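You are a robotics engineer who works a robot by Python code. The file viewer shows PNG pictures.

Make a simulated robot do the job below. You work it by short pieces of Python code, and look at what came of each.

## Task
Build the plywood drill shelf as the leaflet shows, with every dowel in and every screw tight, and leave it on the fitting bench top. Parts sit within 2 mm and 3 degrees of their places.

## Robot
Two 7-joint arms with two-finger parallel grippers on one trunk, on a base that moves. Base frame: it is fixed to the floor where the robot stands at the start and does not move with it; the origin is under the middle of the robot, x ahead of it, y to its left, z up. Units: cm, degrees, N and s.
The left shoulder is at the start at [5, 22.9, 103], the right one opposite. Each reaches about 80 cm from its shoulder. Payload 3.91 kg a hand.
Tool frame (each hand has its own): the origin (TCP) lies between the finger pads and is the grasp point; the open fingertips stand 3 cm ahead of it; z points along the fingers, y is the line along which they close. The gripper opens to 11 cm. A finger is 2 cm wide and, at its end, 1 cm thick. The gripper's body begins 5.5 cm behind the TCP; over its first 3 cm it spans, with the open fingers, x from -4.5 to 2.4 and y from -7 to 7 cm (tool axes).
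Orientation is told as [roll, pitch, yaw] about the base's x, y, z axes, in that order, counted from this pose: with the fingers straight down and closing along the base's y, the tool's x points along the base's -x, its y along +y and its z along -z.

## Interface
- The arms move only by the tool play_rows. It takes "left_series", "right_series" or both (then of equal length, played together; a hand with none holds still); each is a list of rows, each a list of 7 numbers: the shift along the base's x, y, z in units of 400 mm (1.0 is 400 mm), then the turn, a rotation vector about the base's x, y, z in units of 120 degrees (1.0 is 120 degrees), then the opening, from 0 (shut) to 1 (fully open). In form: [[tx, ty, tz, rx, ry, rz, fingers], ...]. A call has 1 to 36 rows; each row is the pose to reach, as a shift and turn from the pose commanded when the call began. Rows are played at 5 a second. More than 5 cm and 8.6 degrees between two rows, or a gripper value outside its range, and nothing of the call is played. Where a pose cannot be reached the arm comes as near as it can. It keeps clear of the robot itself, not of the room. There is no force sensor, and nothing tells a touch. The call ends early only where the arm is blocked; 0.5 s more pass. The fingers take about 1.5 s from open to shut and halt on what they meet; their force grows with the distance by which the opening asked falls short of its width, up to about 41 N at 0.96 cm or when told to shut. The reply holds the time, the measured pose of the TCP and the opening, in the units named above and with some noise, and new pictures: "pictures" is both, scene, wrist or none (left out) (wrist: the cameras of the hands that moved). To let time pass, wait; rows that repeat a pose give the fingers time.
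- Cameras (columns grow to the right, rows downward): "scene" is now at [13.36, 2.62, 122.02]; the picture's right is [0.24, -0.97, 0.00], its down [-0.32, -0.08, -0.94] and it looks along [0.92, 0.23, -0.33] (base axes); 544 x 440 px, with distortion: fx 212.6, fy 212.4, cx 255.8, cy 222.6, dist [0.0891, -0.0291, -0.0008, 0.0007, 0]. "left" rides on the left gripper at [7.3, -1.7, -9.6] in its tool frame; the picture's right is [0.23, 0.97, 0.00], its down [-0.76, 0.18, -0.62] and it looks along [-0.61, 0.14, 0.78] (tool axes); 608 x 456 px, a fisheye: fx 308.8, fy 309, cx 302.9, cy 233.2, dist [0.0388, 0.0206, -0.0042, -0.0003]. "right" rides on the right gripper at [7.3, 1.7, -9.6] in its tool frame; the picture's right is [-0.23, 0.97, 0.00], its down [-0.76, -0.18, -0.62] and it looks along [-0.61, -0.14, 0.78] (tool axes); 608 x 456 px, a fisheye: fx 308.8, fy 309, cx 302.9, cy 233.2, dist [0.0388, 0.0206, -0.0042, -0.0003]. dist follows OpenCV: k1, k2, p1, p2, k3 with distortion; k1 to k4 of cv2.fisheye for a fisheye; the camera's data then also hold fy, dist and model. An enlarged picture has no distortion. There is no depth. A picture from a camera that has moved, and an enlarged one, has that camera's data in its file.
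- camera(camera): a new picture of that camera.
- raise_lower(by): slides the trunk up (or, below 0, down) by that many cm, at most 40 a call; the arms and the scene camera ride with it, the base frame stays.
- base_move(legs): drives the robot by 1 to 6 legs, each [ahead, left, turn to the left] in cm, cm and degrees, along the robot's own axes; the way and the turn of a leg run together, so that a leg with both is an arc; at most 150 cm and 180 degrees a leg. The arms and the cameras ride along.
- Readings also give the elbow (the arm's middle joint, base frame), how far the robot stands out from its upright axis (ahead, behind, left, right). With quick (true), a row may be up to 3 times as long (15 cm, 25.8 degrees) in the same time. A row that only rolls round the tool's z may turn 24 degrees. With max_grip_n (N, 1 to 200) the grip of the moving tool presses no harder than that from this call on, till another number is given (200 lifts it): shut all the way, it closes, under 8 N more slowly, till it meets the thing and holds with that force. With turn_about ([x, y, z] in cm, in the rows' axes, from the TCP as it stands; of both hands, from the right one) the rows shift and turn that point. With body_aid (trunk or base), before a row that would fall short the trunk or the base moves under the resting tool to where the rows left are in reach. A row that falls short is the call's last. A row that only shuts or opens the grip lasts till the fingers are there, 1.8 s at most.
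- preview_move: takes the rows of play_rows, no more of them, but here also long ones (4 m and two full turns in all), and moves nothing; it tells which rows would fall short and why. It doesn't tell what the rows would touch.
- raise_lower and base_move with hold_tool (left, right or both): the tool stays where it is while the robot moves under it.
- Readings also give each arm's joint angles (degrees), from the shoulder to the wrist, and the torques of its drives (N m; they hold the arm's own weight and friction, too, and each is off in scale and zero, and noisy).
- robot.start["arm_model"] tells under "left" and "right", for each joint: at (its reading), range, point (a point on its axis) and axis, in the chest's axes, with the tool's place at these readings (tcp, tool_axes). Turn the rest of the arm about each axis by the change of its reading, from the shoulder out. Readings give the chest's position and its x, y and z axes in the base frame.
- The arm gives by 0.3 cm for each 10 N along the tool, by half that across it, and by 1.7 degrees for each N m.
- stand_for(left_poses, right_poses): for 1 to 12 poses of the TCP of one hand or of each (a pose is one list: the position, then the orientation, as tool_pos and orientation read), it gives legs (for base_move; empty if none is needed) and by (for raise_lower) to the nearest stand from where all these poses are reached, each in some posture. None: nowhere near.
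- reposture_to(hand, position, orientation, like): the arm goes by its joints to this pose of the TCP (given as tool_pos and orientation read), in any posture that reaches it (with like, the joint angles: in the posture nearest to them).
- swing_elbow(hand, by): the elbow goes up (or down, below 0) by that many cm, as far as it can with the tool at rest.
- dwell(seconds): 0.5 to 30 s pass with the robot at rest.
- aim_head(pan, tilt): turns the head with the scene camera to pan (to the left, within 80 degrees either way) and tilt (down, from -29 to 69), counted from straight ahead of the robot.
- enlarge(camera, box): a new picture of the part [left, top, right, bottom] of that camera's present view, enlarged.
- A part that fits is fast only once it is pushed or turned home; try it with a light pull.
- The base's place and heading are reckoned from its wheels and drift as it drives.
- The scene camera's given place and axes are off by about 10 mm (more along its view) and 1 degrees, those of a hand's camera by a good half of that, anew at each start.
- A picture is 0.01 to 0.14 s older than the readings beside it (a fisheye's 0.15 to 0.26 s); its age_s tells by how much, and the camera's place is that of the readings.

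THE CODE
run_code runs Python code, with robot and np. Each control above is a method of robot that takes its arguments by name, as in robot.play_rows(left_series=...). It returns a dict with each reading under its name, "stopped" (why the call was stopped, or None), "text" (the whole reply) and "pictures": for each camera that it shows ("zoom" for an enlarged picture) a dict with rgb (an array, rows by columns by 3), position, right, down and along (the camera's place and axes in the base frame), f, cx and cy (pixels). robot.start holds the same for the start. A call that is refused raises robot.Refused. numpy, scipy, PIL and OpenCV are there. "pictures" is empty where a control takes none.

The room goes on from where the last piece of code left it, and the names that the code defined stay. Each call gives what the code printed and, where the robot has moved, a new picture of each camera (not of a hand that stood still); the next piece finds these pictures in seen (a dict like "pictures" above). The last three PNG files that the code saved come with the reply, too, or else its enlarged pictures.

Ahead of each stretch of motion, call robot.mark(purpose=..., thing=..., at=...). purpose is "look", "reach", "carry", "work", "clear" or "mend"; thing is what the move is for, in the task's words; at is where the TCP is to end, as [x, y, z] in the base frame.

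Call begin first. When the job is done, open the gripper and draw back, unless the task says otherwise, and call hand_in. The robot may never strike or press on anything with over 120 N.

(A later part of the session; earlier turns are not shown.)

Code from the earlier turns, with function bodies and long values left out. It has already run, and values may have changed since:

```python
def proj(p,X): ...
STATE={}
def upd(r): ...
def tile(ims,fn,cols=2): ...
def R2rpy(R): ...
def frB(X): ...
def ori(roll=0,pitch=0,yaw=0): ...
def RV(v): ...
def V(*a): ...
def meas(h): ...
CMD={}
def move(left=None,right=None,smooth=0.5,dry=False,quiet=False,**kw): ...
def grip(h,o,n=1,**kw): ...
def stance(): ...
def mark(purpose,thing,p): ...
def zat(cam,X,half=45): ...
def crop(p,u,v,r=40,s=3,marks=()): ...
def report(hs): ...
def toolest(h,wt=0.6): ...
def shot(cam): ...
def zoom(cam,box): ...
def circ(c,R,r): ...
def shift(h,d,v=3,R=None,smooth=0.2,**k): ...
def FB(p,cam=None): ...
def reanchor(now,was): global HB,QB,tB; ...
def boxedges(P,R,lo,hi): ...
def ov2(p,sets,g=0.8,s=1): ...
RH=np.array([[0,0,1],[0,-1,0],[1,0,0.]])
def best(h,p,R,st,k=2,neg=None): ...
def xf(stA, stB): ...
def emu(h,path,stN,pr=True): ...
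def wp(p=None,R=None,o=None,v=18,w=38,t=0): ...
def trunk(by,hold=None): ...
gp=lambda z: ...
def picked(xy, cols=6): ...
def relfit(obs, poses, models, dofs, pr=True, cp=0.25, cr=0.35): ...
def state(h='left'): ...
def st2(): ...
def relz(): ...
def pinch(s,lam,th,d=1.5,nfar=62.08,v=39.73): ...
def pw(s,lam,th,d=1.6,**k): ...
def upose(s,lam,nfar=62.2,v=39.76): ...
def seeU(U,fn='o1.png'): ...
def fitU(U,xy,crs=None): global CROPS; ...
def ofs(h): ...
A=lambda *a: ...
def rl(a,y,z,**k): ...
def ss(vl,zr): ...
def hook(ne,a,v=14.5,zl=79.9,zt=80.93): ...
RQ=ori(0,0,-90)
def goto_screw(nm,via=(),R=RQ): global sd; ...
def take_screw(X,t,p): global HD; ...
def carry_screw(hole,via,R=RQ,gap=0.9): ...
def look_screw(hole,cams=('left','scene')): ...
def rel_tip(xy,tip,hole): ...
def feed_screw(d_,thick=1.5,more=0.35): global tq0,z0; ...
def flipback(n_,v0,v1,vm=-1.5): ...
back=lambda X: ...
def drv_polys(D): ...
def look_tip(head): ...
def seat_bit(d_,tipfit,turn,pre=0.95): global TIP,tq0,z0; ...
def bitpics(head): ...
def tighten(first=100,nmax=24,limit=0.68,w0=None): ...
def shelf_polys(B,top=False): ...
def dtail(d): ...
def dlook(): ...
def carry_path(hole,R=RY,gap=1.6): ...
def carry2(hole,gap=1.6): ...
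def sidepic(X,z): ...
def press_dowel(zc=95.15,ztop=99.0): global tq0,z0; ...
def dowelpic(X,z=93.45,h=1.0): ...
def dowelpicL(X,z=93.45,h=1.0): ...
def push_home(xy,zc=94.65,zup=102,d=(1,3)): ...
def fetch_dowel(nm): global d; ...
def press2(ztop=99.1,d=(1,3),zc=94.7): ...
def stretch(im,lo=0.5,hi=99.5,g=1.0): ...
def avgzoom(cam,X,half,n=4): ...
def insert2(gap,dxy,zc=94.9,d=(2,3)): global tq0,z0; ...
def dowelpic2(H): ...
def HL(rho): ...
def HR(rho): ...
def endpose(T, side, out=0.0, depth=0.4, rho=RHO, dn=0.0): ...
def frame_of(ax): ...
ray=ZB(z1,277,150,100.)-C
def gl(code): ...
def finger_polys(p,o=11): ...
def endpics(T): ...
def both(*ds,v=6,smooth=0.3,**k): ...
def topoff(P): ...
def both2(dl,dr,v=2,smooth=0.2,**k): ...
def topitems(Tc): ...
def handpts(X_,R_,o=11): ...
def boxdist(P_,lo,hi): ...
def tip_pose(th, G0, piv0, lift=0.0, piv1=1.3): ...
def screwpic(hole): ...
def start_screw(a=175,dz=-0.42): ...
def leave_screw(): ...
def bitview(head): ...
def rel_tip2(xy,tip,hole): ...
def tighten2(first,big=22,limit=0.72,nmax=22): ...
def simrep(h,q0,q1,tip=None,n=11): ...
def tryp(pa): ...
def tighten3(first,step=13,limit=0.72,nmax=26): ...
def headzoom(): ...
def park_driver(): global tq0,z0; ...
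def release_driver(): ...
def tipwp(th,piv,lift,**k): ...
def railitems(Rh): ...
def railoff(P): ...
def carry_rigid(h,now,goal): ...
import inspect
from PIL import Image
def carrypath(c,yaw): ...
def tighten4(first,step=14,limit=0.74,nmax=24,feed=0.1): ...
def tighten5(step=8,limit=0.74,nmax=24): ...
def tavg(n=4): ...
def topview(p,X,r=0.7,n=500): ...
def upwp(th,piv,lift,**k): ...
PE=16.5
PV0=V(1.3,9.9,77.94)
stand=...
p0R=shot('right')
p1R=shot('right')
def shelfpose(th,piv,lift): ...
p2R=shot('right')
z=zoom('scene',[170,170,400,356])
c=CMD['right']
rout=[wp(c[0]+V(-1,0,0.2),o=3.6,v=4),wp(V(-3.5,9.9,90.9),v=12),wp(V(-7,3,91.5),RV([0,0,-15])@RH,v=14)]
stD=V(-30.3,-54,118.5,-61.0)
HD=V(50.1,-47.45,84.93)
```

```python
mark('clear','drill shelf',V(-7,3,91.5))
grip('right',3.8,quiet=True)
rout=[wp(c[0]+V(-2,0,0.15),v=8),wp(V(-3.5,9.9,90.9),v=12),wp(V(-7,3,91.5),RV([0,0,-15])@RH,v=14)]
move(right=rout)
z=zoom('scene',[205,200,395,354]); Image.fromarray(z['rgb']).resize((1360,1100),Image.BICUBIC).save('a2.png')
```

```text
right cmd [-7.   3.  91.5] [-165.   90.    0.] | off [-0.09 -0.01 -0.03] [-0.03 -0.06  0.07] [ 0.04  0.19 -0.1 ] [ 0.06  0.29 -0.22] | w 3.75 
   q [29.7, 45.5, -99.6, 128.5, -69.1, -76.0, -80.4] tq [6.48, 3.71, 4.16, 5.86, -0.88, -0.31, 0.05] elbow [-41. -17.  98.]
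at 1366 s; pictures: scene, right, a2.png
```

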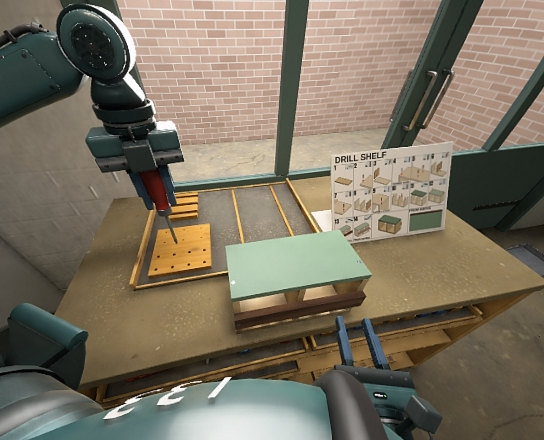

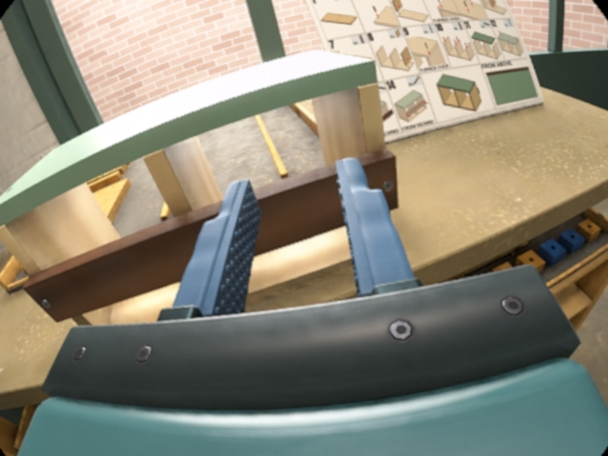

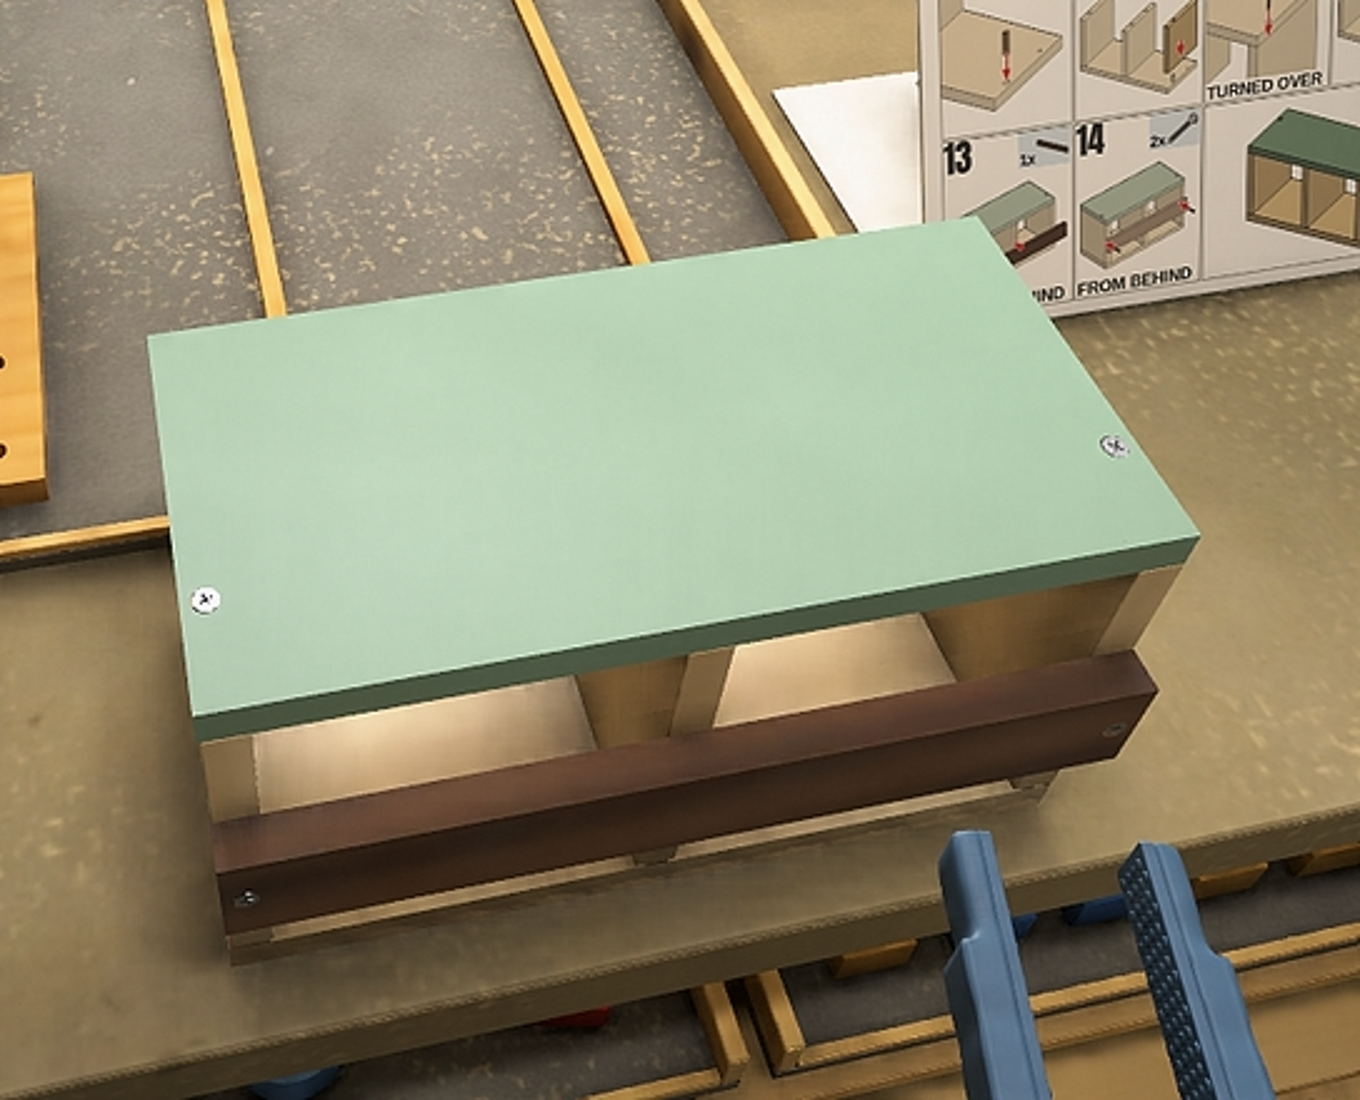

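```python
ims=[]
for cam,X,h in (('right',V(2.5,-4.4,93.4),45),('right',V(2.5,9.9,93.4),45),('right',V(2.5,24.2,93.4),45),('scene',V(2.5,24.2,79.4),20),('scene',V(2.5,9.9,79.4),20),('scene',V(2.5,-4.4,79.4),20)):
    a=zat(cam,X,h); ims.append(stretch(crop(a,*proj(FB(a),X)[0],200,1)).resize((460,460),Image.BICUBIC))
tile(ims,'a1.png',3)
zL0=zoom('scene',[320,135,460,248]); LF0=FB(zL0)
LC=np.array([[24.8,-11.6,77.9],[41,-11.6,104],[41,-55,104],[24.8,-55,77.9],[24.8,-11.6,77.9]])
ov2(zL0,[([LC],'red')],s=2).save('a2.png')
def stand_path():
    return [wp(V(22,-63,118),ori(0,0,-175),v=22),wp(V(35,-53,121),ori(0,0,-130),v=22),wp(V(44,-48.5,120),ori(0,0,-100),v=18),wp(V(49,-47.5,113),RQ,v=16),wp(V(50.1,-47.45,103),v=14)]
print(emu('left',stand_path()+[wp(V(50.1,-47.45,91.3),v=8),wp(V(50.1,-47.45,104),v=12),wp(V(46,-48,112),v=16),wp(V(25,-55,113),v=20)],stD))
```

```text
44 36 left hand would fall short: row 5, 6, 7, 8, 9, 10, 11, 12, 13, 14, 15, 16, 17 (row 5: joint 1, 6 at its end (1 is at the shoulder); short by 1.4 cm and 3.0 degrees; another posture of the arm reaches the last pose; with body_aid the robot looks for a place fro
False
at 1366 s; pictures: scene, a1.png, a2.png
```

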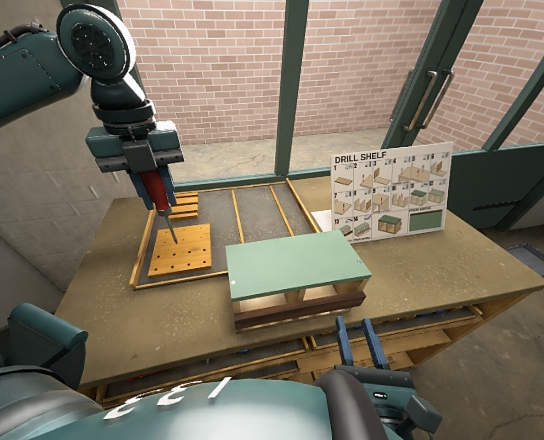

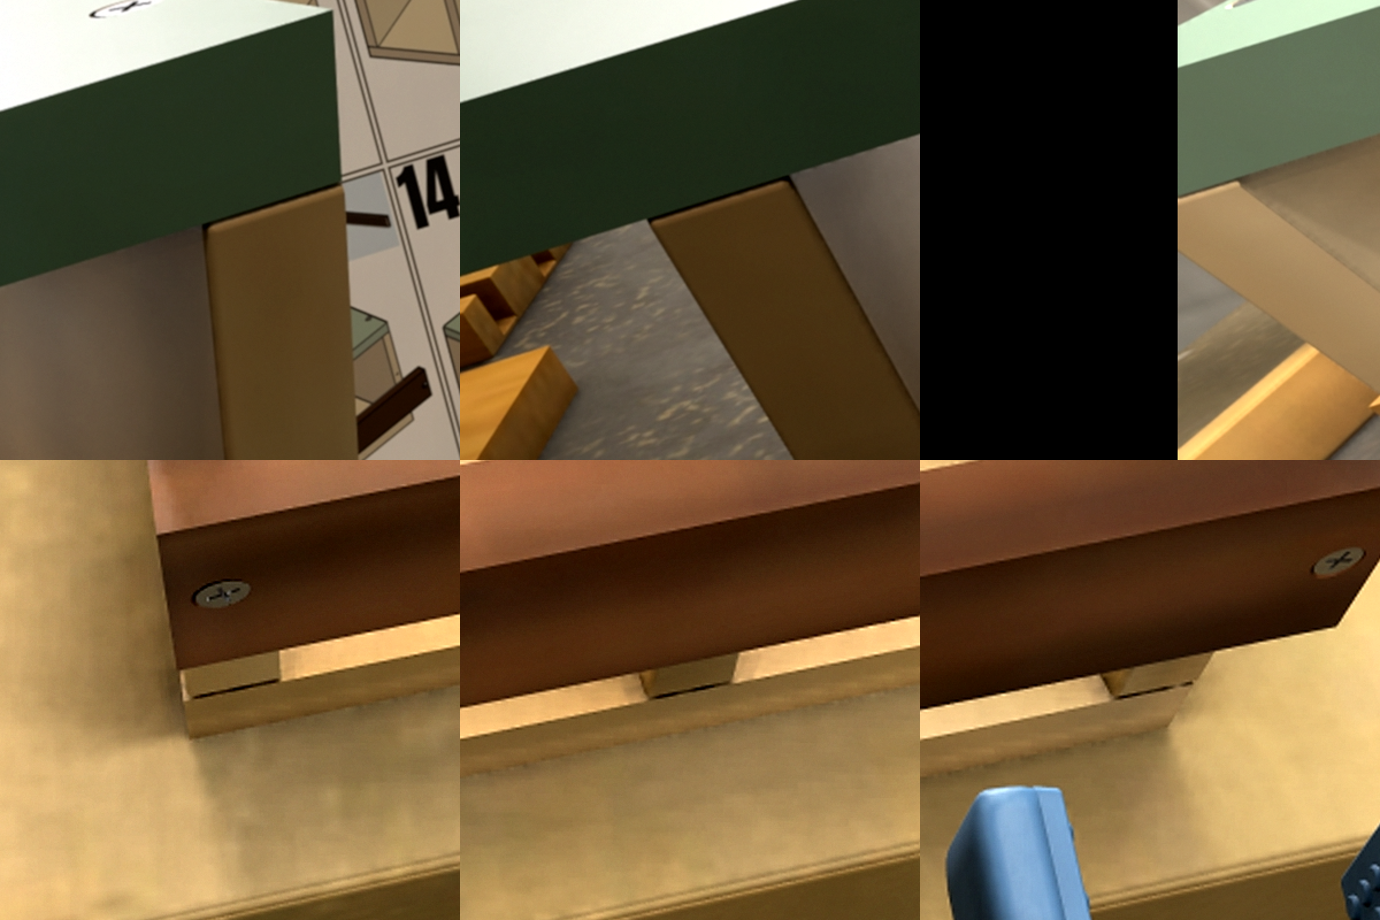

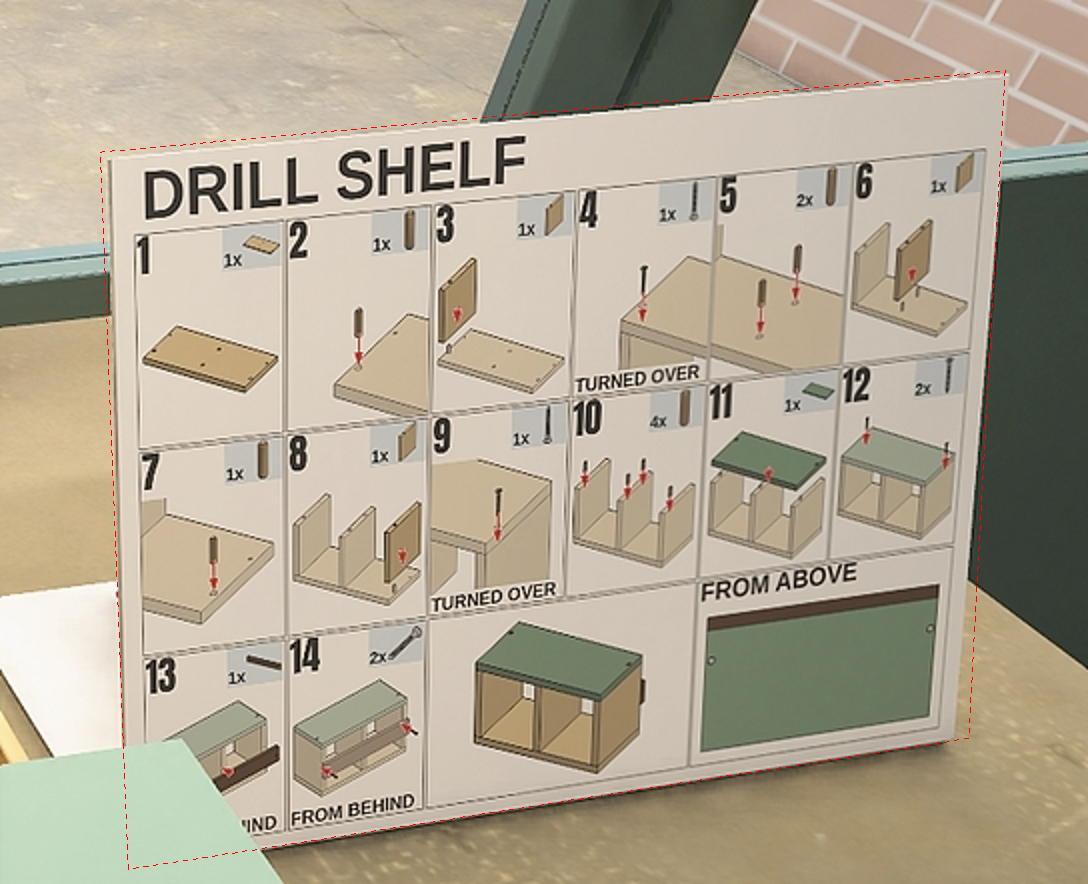

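```python
tail=[wp(V(50.1,-47.45,103),RQ,v=14),wp(V(50.1,-47.45,91.3),v=8),wp(V(50.1,-47.45,104),v=12),wp(V(48,-48,110),v=16),wp(V(25,-55,111),v=20)]
for zz in (113,114.5,116):
    pa=[wp(V(28,-67,zz),ori(0,0,-170),v=22),wp(V(42,-62,zz),ori(0,0,-125),v=22),wp(V(47,-54,zz),ori(0,0,-100),v=18),wp(V(49.5,-48,zz-2),RQ,v=16)]
    print(zz,emu('left',pa+tail,stD))
for zt in (123,126):
    s2=stD.copy(); s2[2]=zt; print(zt,emu('left',stand_path()+tail[1:],s2))
print([l for l in robot.start['text'].split('\n') if 'trunk' in l.lower()][:5])
print(robot.stand_for(left_poses=[list(map(float,frB(V(30,40,150))))+[0,0,0]])['text'][:300])
```

```text
42 36 every row is in reach
113 True
42 36 every row is in reach
114.5 True
43 36 every row is in reach
116 True
43 36 left hand would fall short: row 6, 7, 8, 9, 10, 11, 12, 13, 14, 15 (row 6: joint 1, 6 at its end (1 is at the shoulder); short by 2.8 cm and 7.0 degrees; another posture of the arm reaches the last pose; with body_aid the robot looks for a place from which the
123 False
43 36 every row is in reach
126 True
['trunk travel left (down, up): [-25.0, 25.3]']
legs: None
by: None
at 1366 s; pictures: scene
```

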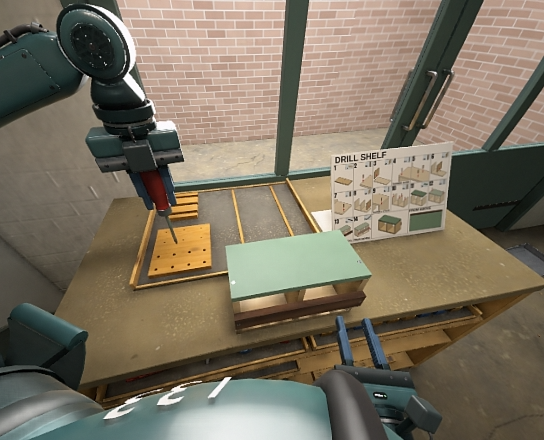

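```python
def leg_between(a,b):
    th=b[2]-a[2]; d=RV([0,0,-(a[2]+th/2)])@V(b[0]-a[0],b[1]-a[1],0); k=np.sinc(np.radians(th)/2/np.pi); return [float(d[0]/k),float(d[1]/k),float(th)]
st=stance(); A=(st[0],st[1],st[3]); Mid=(-36.5,-13,-46.8); Bn=(-30.5,-54,-61.0)
legs=[leg_between(A,Mid),leg_between(Mid,Bn)]; print(legs)
mark('carry','red screwdriver',V(50.1,-47.45,91.4))
r=upd(robot.base_move(legs=legs)); print('stopped:',r['stopped'],'t',r['time'],stance())
r=upd(robot.aim_head(pan=72,tilt=36))
for h in CMD:
    P,R=meas(h); CMD[h]=[P,R,CMD[h][2]]
report(['left','right'])
p=shot('scene'); BU=shelfpose(90,PE,0.0)
ov2(p,[([LC],'red'),(shelf_polys(BU),'cyan')],s=2).save('a2.png')
```

```text
[[21.73217013539221, -35.706890260895484, -14.23500968458368], [36.75676254610692, -19.35861771699731, -14.200000000000003]]
stopped: None t 1371.7 [-29.73 -54.2  118.6  -59.67]
left cmd [ 13.92 -68.75 113.13] [ -0.2  -0.1 162.8] | off [0. 0. 0.] [-0.05  0.   -0.1 ] [0. 0. 0.] [-0.03  0.11 -0.07] | w 2.67 
   q [105.6, 71.3, -79.9, 121.0, 108.1, -108.5, -84.3] tq [9.37, -2.38, 4.64, -0.58, 0.01, 0.02, 0.03] elbow [ 23. -42. 122.]
right cmd [-20.37 -87.15  91.6 ] [  2.8  89.8 140.6] | off [0. 0. 0.] [ 0.09 -0.06 -0.03] [0. 0. 0.] [-0.06 -0.04 -0.08] | w 3.75 
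   q [29.7, 45.5, -99.6, 128.4, -69.2, -76.0, -80.3] tq [6.83, 4.3, 4.0, 5.92, -0.93, -0.2, 0.08] elbow [-59. -90.  98.]
at 1373 s; pictures: scene, right, left, a2.png
```

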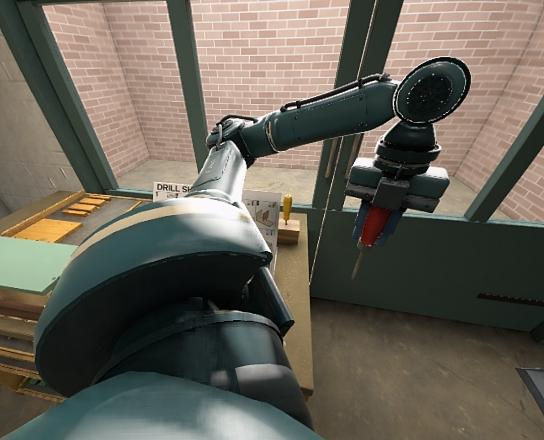

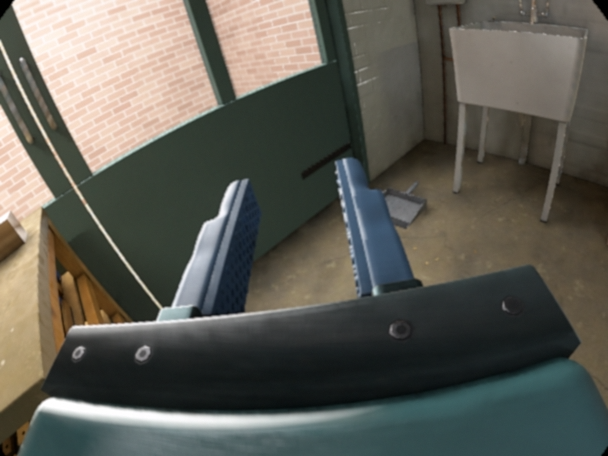

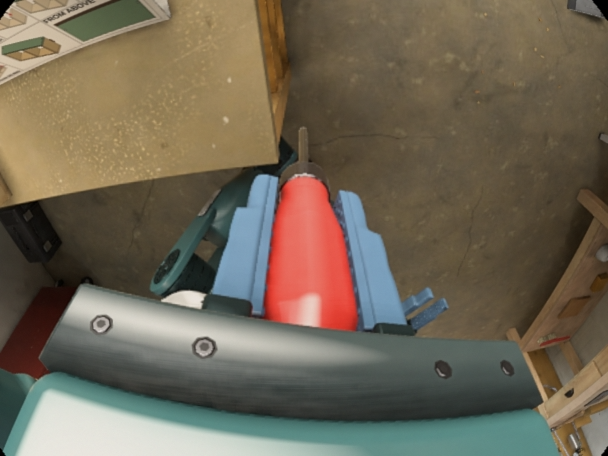

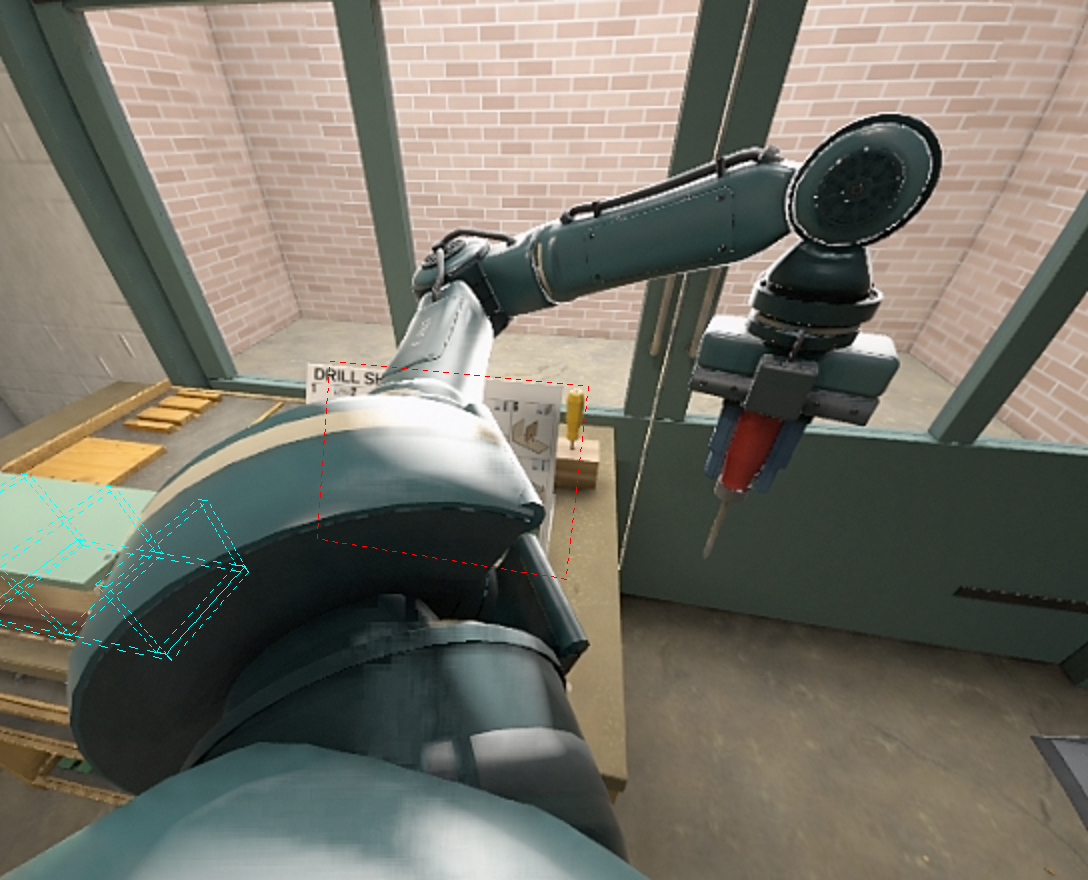

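```python
zA=zoom('scene',[255,180,330,255]); zB=zoom('scene',[0,170,190,324]); pl=shot('left')
edge=[np.linspace(V(-0.25,-70,77.9),V(-0.25,30,77.9),30)]
blk=boxedges(V(50.1,-47.45,84.93),np.eye(3),V(-3.5,-13.5,-7),V(3.5,5.25,0))
yel=[np.linspace(V(50,-55.7,85),V(50,-55.7,97),5)]
ov2(zA,[([LC],'red'),(blk+yel,'cyan')],s=2).save('a1.png')
ov2(zB,[([LC],'red'),(shelf_polys(BU),'cyan')],s=2).save('a2.png')
ov2(pl,[([np.vstack([np.linspace(a,b,10) for a,b in zip(LC[:-1],LC[1:])])],'red'),(edge,'cyan')],s=2).save('a3.png')
print(zA['rgb'].shape,zB['rgb'].shape); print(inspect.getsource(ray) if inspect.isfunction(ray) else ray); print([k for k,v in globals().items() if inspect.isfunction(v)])
```

```text
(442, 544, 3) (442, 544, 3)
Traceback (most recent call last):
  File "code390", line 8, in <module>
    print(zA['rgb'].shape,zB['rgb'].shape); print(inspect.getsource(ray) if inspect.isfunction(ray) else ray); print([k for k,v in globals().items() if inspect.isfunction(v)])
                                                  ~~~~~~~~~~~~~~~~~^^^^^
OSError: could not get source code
at 1373 s; pictures: a1.png, a2.png, a3.png
```

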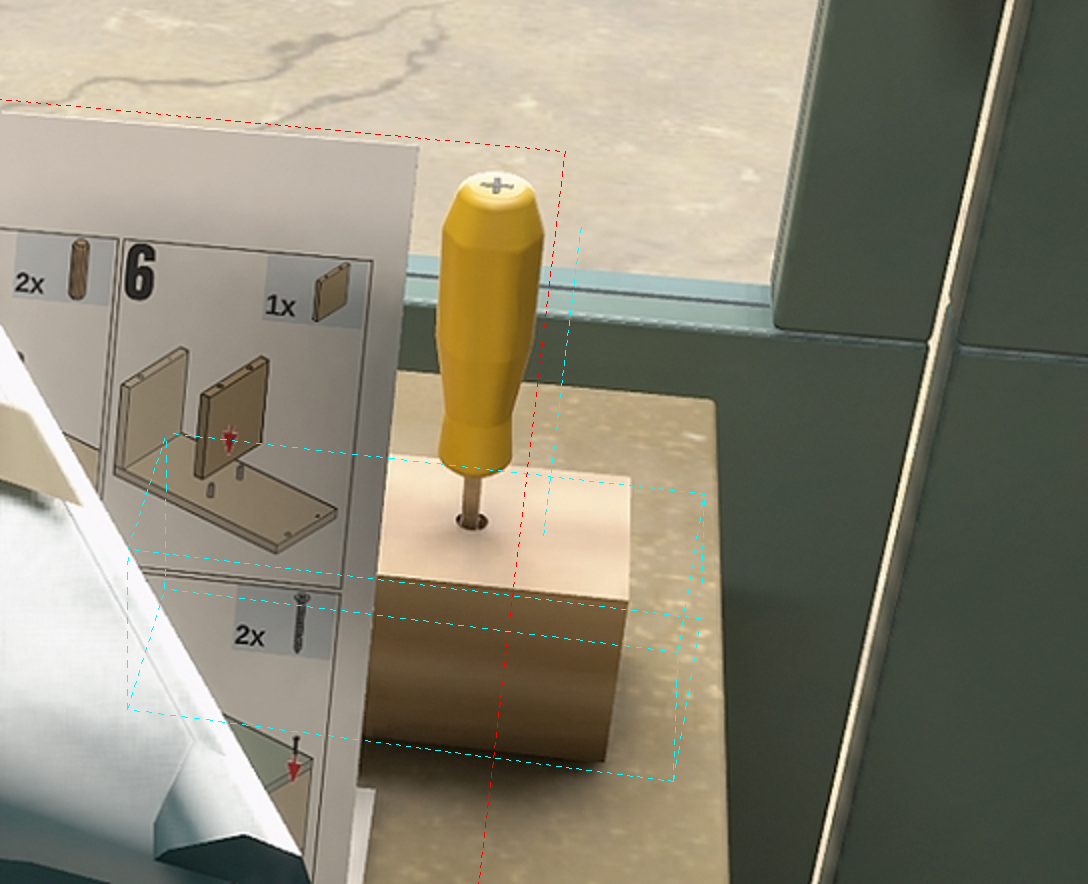

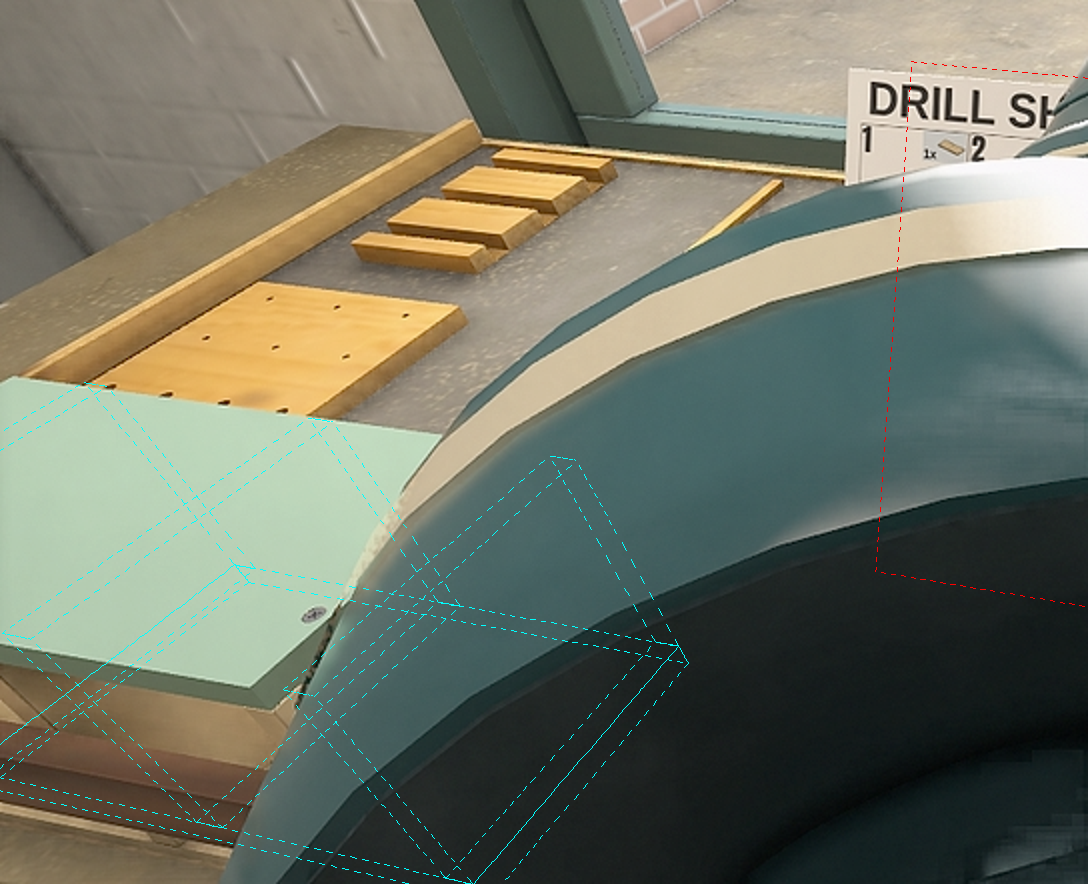

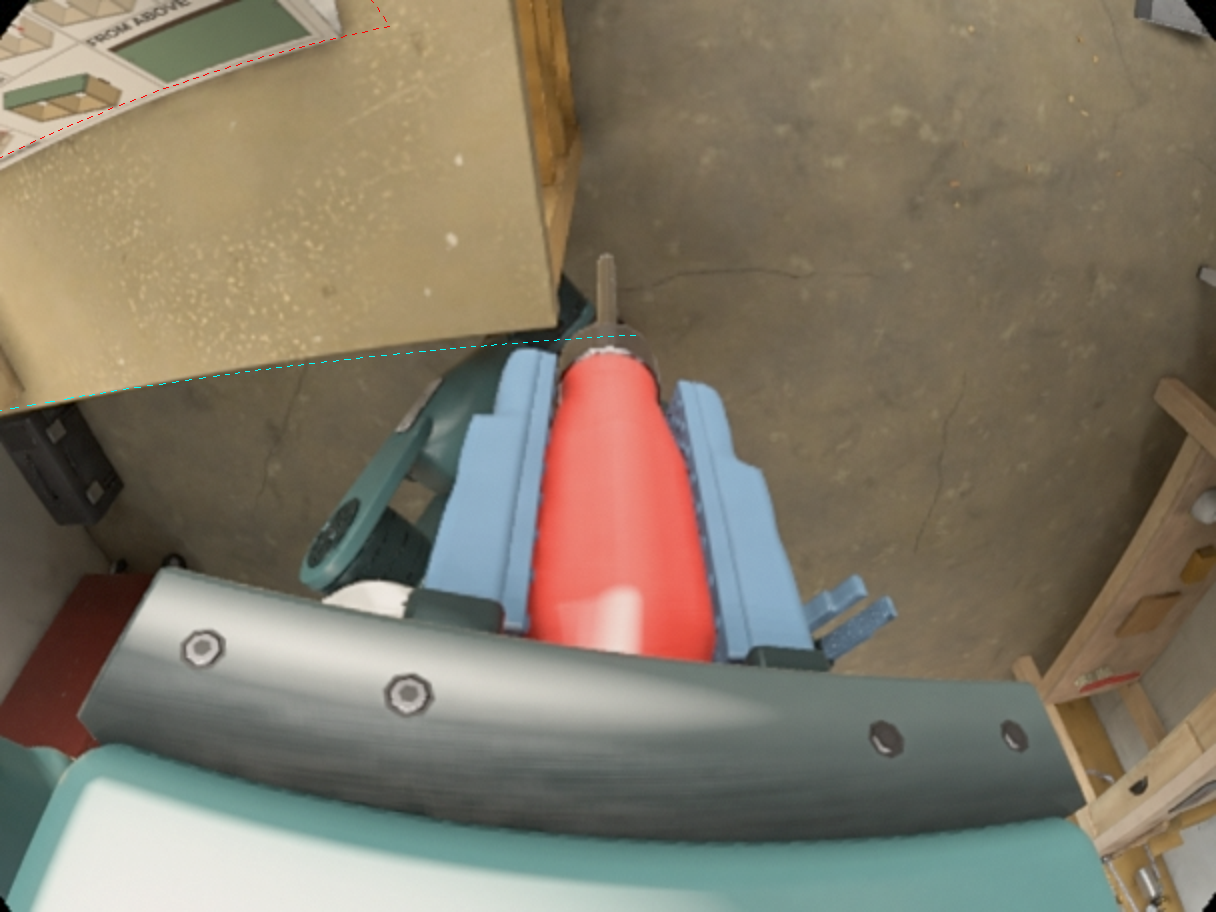

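```python
def zray(q,u,v):
    d=q['along']+q['right']*(u-q['cx'])/q['f']+q['down']*(v-q['cy'])/q['f']; return np.array(q['position']),d/np.linalg.norm(d)
def onz(q,u,v,z):
    o,d=zray(q,u,v); return o+d*(z-o[2])/d[2]
def h2(x): return (x+0.5)/2-0.5
qA,qB_=FB(zA),FB(zB)
obs=np.array([onz(qA,h2(472),h2(521),84.93),onz(qB_,h2(253),h2(688),94.94),onz(qB_,h2(15),h2(376),94.94),onz(qB_,h2(313),h2(614),94.94)])
mod=np.array([[50,-55.7,84.93],[2.5,-5.1,94.94],[16.5,24.9,94.94],[6.0,-4.35,94.94]])
print(obs.round(2))
a=mod[:,:2]-mod[:,:2].mean(0); b=obs[:,:2]-obs[:,:2].mean(0); th=np.degrees(np.arctan2((a[:,0]*b[:,1]-a[:,1]*b[:,0]).sum(),(a*b).sum()))
Rz=RV([0,0,th]); res=obs-((mod-mod.mean(0))@Rz.T+obs.mean(0)); print(th,obs.mean(0)-mod.mean(0),res.round(2))
reanchor([obs.mean(0),Rz],[mod.mean(0),np.eye(3)])
qA,qB_=FB(zA),FB(zB)
def tri(rs):
    A=sum(np.eye(3)-np.outer(d,d) for o,d in rs); b=sum((np.eye(3)-np.outer(d,d))@o for o,d in rs); X=np.linalg.solve(A,b); return X.round(2),[round(float(np.linalg.norm(np.cross(X-o,d))),2) for o,d in rs]
print('leaflet TR',tri([zray(LF0,h2(1010),h2(73)),zray(qA,h2(418),h2(147))]))
print('leaflet TL',tri([zray(LF0,h2(108),h2(157)),zray(qB_,h2(849),h2(69))]))
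o,d=zray(qA,h2(497),h2(184)); Y=onz(qA,h2(472),h2(521),84.93); print('yellow hole',Y,'top',o+d*(Y[0]-o[0])/d[0])
print('block FR',onz(qA,h2(628),h2(600),84.93),'BR',onz(qA,h2(631),h2(478),84.93))
```

```text
[[ 50.46 -53.28  84.93]
 [  1.57  -4.24  94.94]
 [ 14.95  26.11  94.94]
 [  5.07  -3.17  94.94]]
1.5496569163348868 [-0.74  1.42  0.  ] [[-0.03  0.14  0.  ]
 [-0.07 -0.11  0.  ]
 [ 0.13 -0.14  0.  ]
 [-0.04  0.11  0.  ]]
stance [-30.2  -54.33 118.6  -61.22]
leaflet TR (array([ 37.97, -51.36, 105.35]), [0.03, 0.03])
leaflet TL (array([ 37.62, -10.03, 105.21]), [0.23, 0.23])
yellow hole [ 50.46 -53.28  84.93] top [ 50.46 -53.01  97.77]
block FR [ 47.12 -58.61  84.93] BR [ 54.07 -58.45  84.93]
at 1373 s; pictures: none, as the robot has not moved
```

```python
zA=zoom('scene',[255,180,330,255]); zB=zoom('scene',[0,170,190,324]); qA,qB_=FB(zA),FB(zB)
print('leaflet TR',tri([zray(LF0,h2(1010),h2(73)),zray(qA,h2(418),h2(147))]))
print('leaflet TL',tri([zray(LF0,h2(108),h2(157)),zray(qB_,h2(849),h2(69))]))
o,d=zray(qA,h2(497),h2(184)); Y=onz(qA,h2(472),h2(521),84.93); print('yellow hole',Y,'top',o+d*(Y[0]-o[0])/d[0])
print('block FR',onz(qA,h2(628),h2(600),84.93),'BR',onz(qA,h2(631),h2(478),84.93))
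print(CMD['left'][0],R2rpy(CMD['left'][1]))
zz=115
pa=[wp(V(28,-66,zz),ori(0,0,-170),v=22),wp(V(41,-61,zz),ori(0,0,-125),v=22),wp(V(46.5,-54,zz),ori(0,0,-100),v=18),wp(V(49.5,-48,zz-2),RQ,v=16),wp(V(50.1,-47.45,101.5),RQ,v=14)]
print(tryp(pa+[wp(V(50.1,-47.45,91.3),v=8)]))
```

```text
leaflet TR (array([ 39.33, -53.23, 104.55]), [0.14, 0.14])
leaflet TL (array([ 39.44, -11.08, 104.46]), [0.08, 0.08])
yellow hole [ 49.98 -55.56  84.93] top [ 49.98 -55.29  97.77]
block FR [ 46.5  -60.8   84.93] BR [ 53.45 -60.83  84.93]
[ 13.03 -70.04 113.13] [ -0.16  -0.1  161.3 ]
(29, 'every row is in reach')
at 1373 s; pictures: scene, 5668_zoom.png, 5669_zoom.png
```

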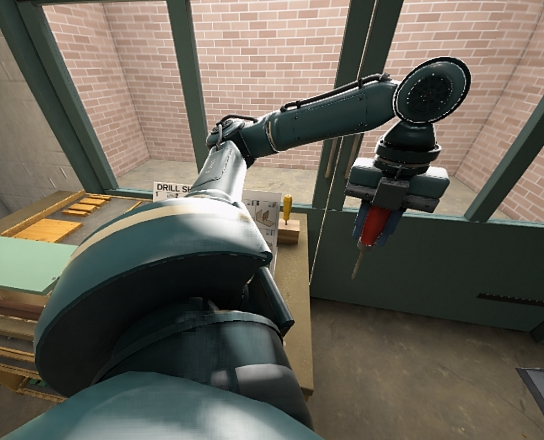

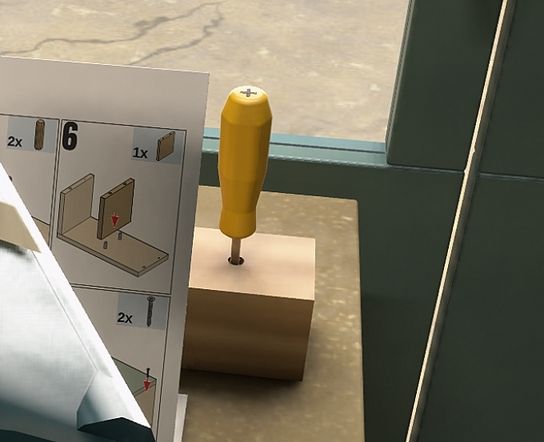

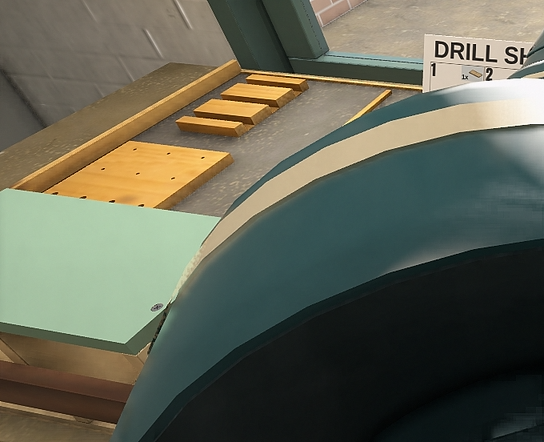

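```python
TIP=V(0.1,-0.05,13.35)
pa[-1]=wp(V(50.1,-47.45,104),RQ,v=14); pa.append(wp(V(50.1,-47.45,99.9),v=8))
mark('carry','red screwdriver',V(50.1,-47.45,91.4))
move(left=pa)
P_,R_=toolest('left'); T_=P_+R_@TIP
a=zat('left',HD,70)
Rc=np.eye(3)
ov2(a,[([circ(HD,Rc,0.45),circ(V(T_[0],T_[1],84.93),Rc,0.25)]+boxedges(V(50.0,-47.45,84.93),np.eye(3),V(-3.45,-13.35,-7),V(3.45,5.3,0)),'cyan'),([circ(T_,Rc,0.1)],'red')],s=2).save('a1.png')
```

```text
left cmd [ 50.1  -47.45  99.9 ] [  0.   0. -90.] | off [0.05 0.11 0.07] [-0.05  0.07  0.2 ] [-0.11  0.03  0.04] [-0.1  -0.    0.13] | w 2.66 
   q [86.7, 83.8, -84.4, 45.8, 88.2, -91.3, -66.8] tq [5.97, 0.09, 3.67, 0.39, 0.04, 0.02, 0.02] elbow [ 22. -37. 118.]
at 1379 s; pictures: scene, left, a1.png
```

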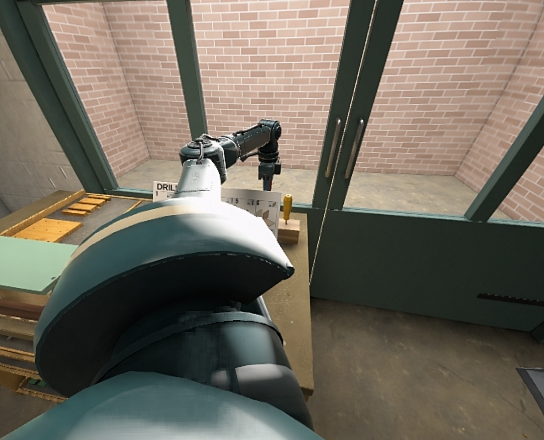

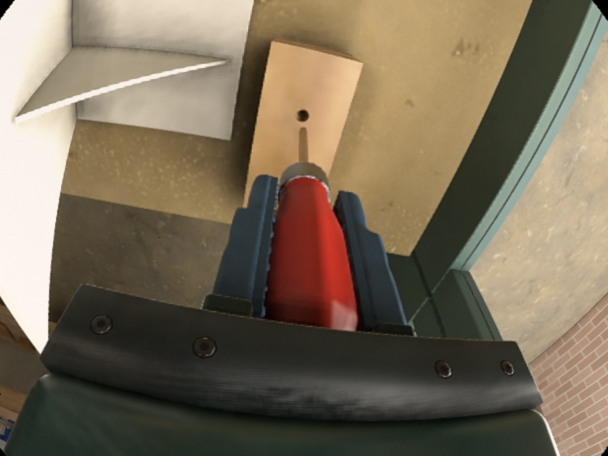

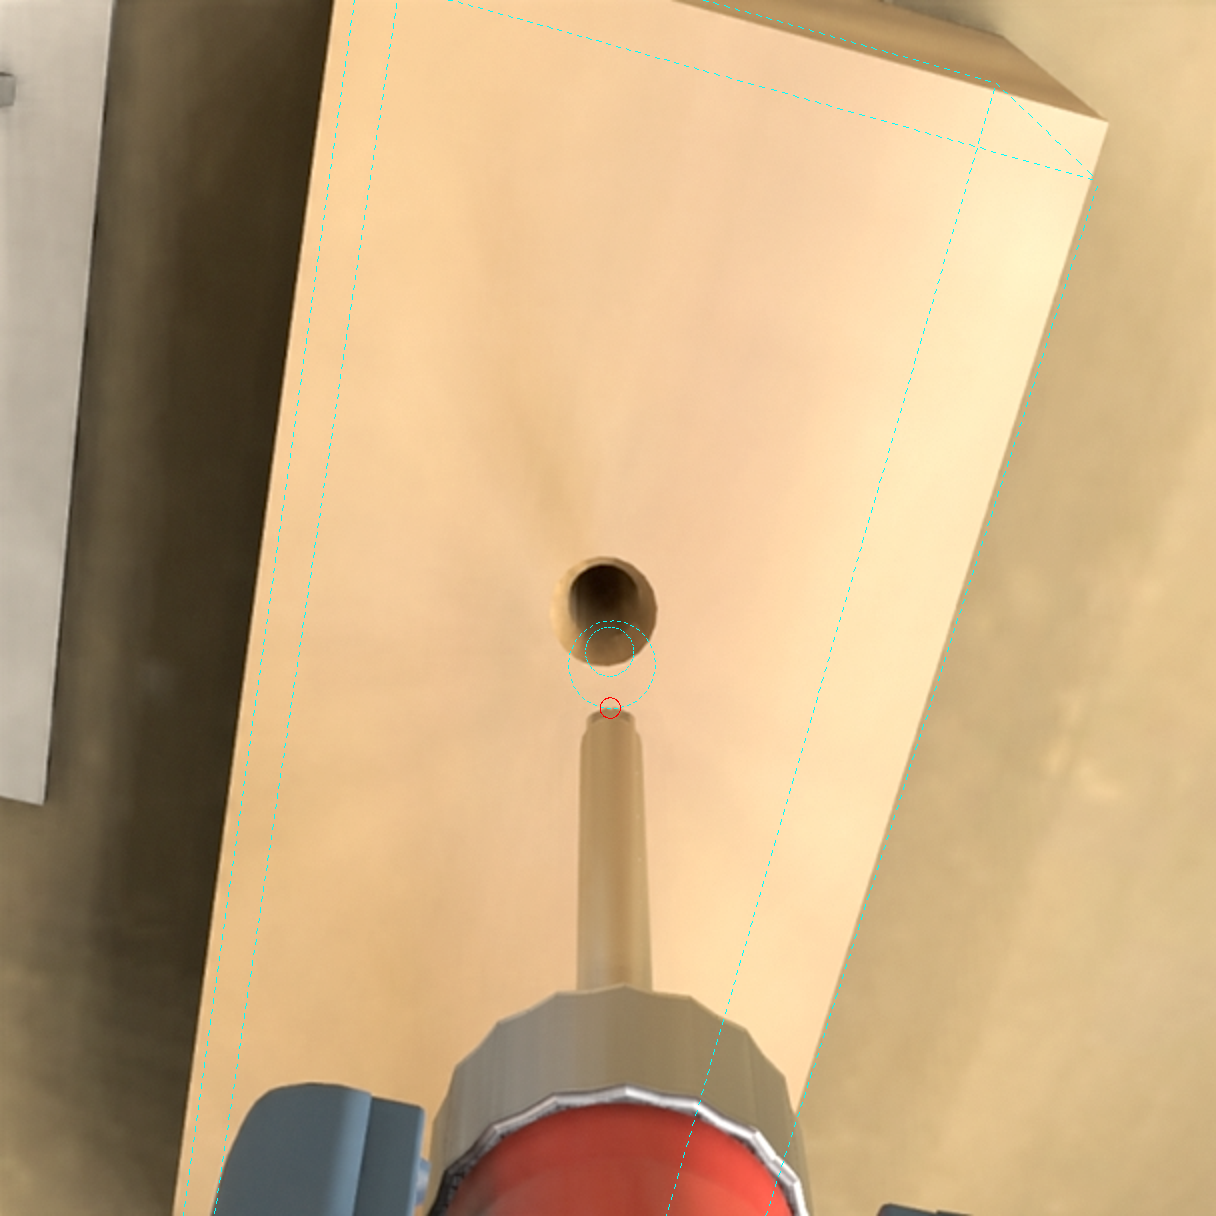

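```python
q=FB(a); Hh=onz(q,h2(604),h2(611),84.93); Tt=onz(q,h2(611),h2(718),T_[2]); print(Hh,Tt,T_)
d=Hh-Tt; c=CMD['left']; tq0=np.array(STATE['left_joint torques']); z0=P_[2]
p1=c[0]+V(d[0],d[1],d[2]+0.5)
move(left=[wp(p1,v=3),wp(p1-V(0,0,1.7),v=2.5)],smooth=0.2,quiet=True); F=state('left')
a2=zat('left',Hh,40); Image.fromarray(a2['rgb']).save('a1.png')
```

```text
[ 49.89 -46.94  84.93] [ 50.07 -47.41  86.63] [ 50.05 -47.32  86.63]
F [-4.   2.   2.7] M [-0.36 -0.79  0.09] hand down 2.98 off [-0.05 -0.15  0.01] [-0.2  0.   0. ] w 2.66
at 1380 s; pictures: scene, left, a1.png
```

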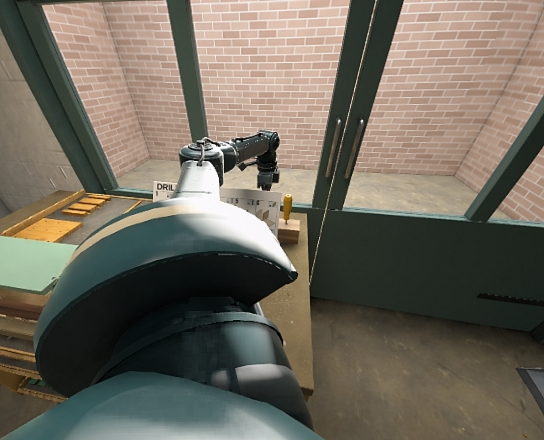

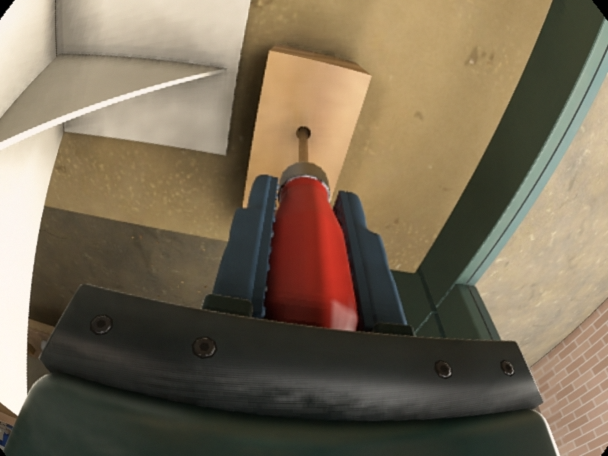

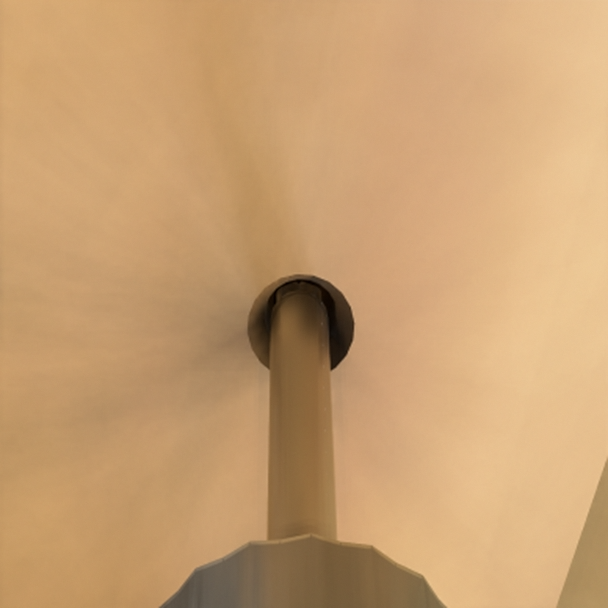

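```python
c=CMD['left']
move(left=[wp(V(c[0][0],c[0][1],93.2),v=6),wp(V(c[0][0],c[0][1],91.9),v=2.5)],smooth=0.2); F=state('left')
a2=zat('left',Hh,70); b2=zoom('scene',[235,140,315,205]); tile([Image.fromarray(a2['rgb']),Image.fromarray(b2['rgb'])],'a1.png')
```

```text
left cmd [ 49.92 -46.97  91.9 ] [  0.   0. -90.] | off [-0.13 -0.13  0.23] [-0.13  0.02  0.11] [-0.11 -0.06  0.06] [-0.2  -0.    0.13] | w 2.66 
   q [73.7, 82.8, -88.5, 44.5, 99.3, -78.2, -67.9] tq [5.34, 3.7, 3.23, 0.13, 0.06, 0.13, 0.05] elbow [ 22. -38. 116.]
F [-5.7  4.2 -0.3] M [-0.82 -1.14  0.03] hand down 7.91 off [-0.13 -0.06  0.17] [-0.1 -0.1  0.1] w 2.66
at 1382 s; pictures: scene, right, left, a1.png
```

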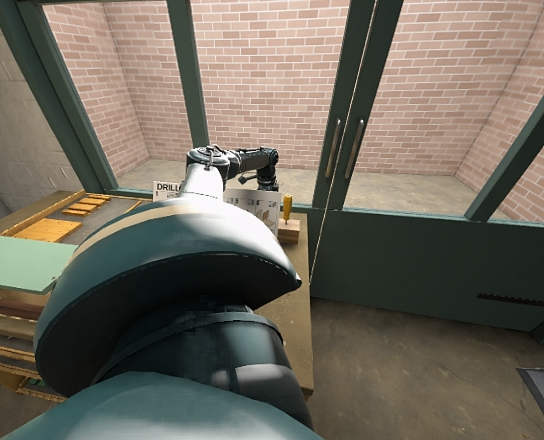

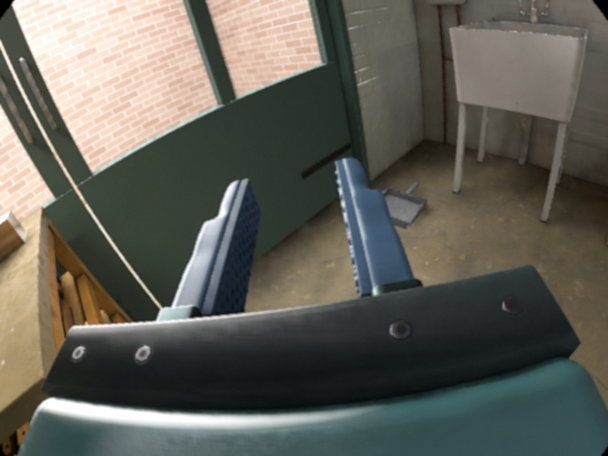

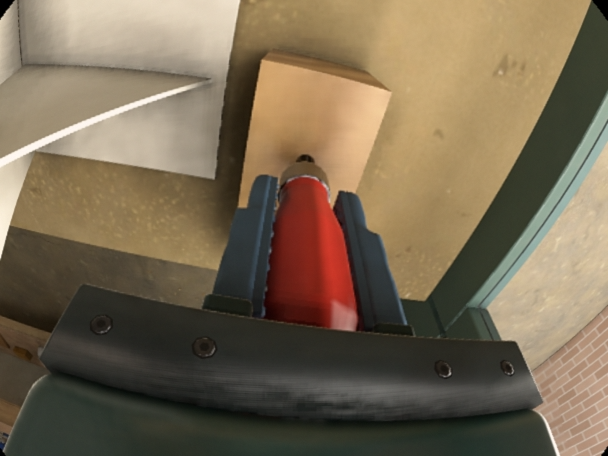

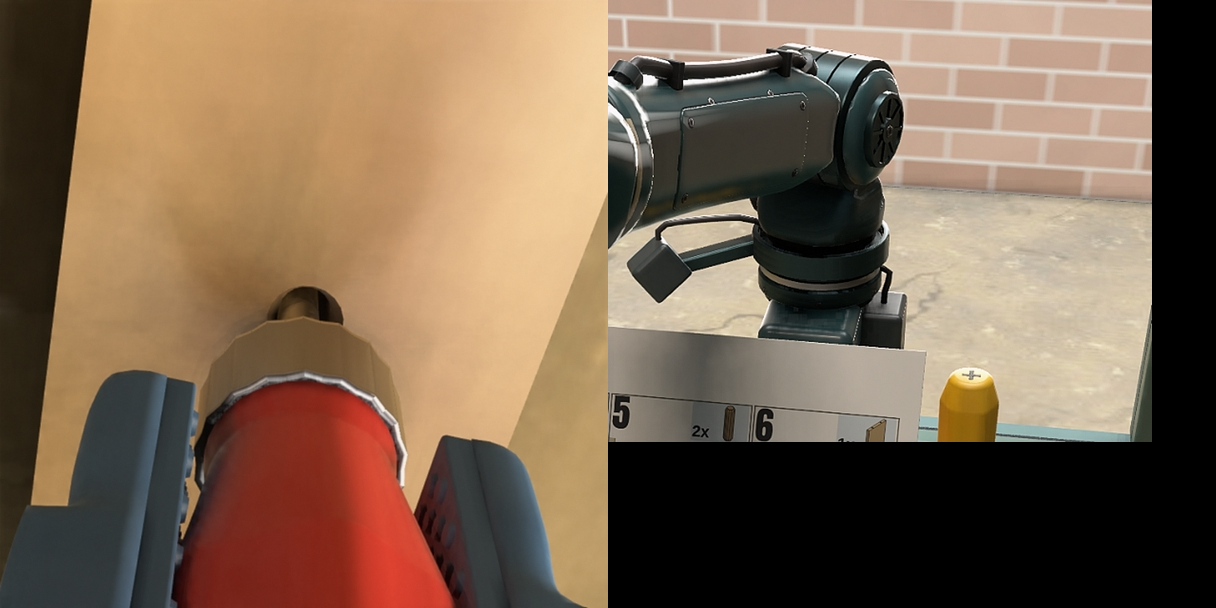

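```python
tq0=np.array(STATE['left_joint torques']); z0=toolest('left')[0][2]
shift('left',[0,0,-0.4],v=1.5,quiet=True); F=state('left')
```

```text
F [  4.8  -0.2 -10.6] M [ 0.09  0.65 -0.01] hand down -0.06 off [-0.1  -0.08  0.56] [-0.3  0.2  0.1] w 2.66
at 1383 s; pictures: scene, right
```

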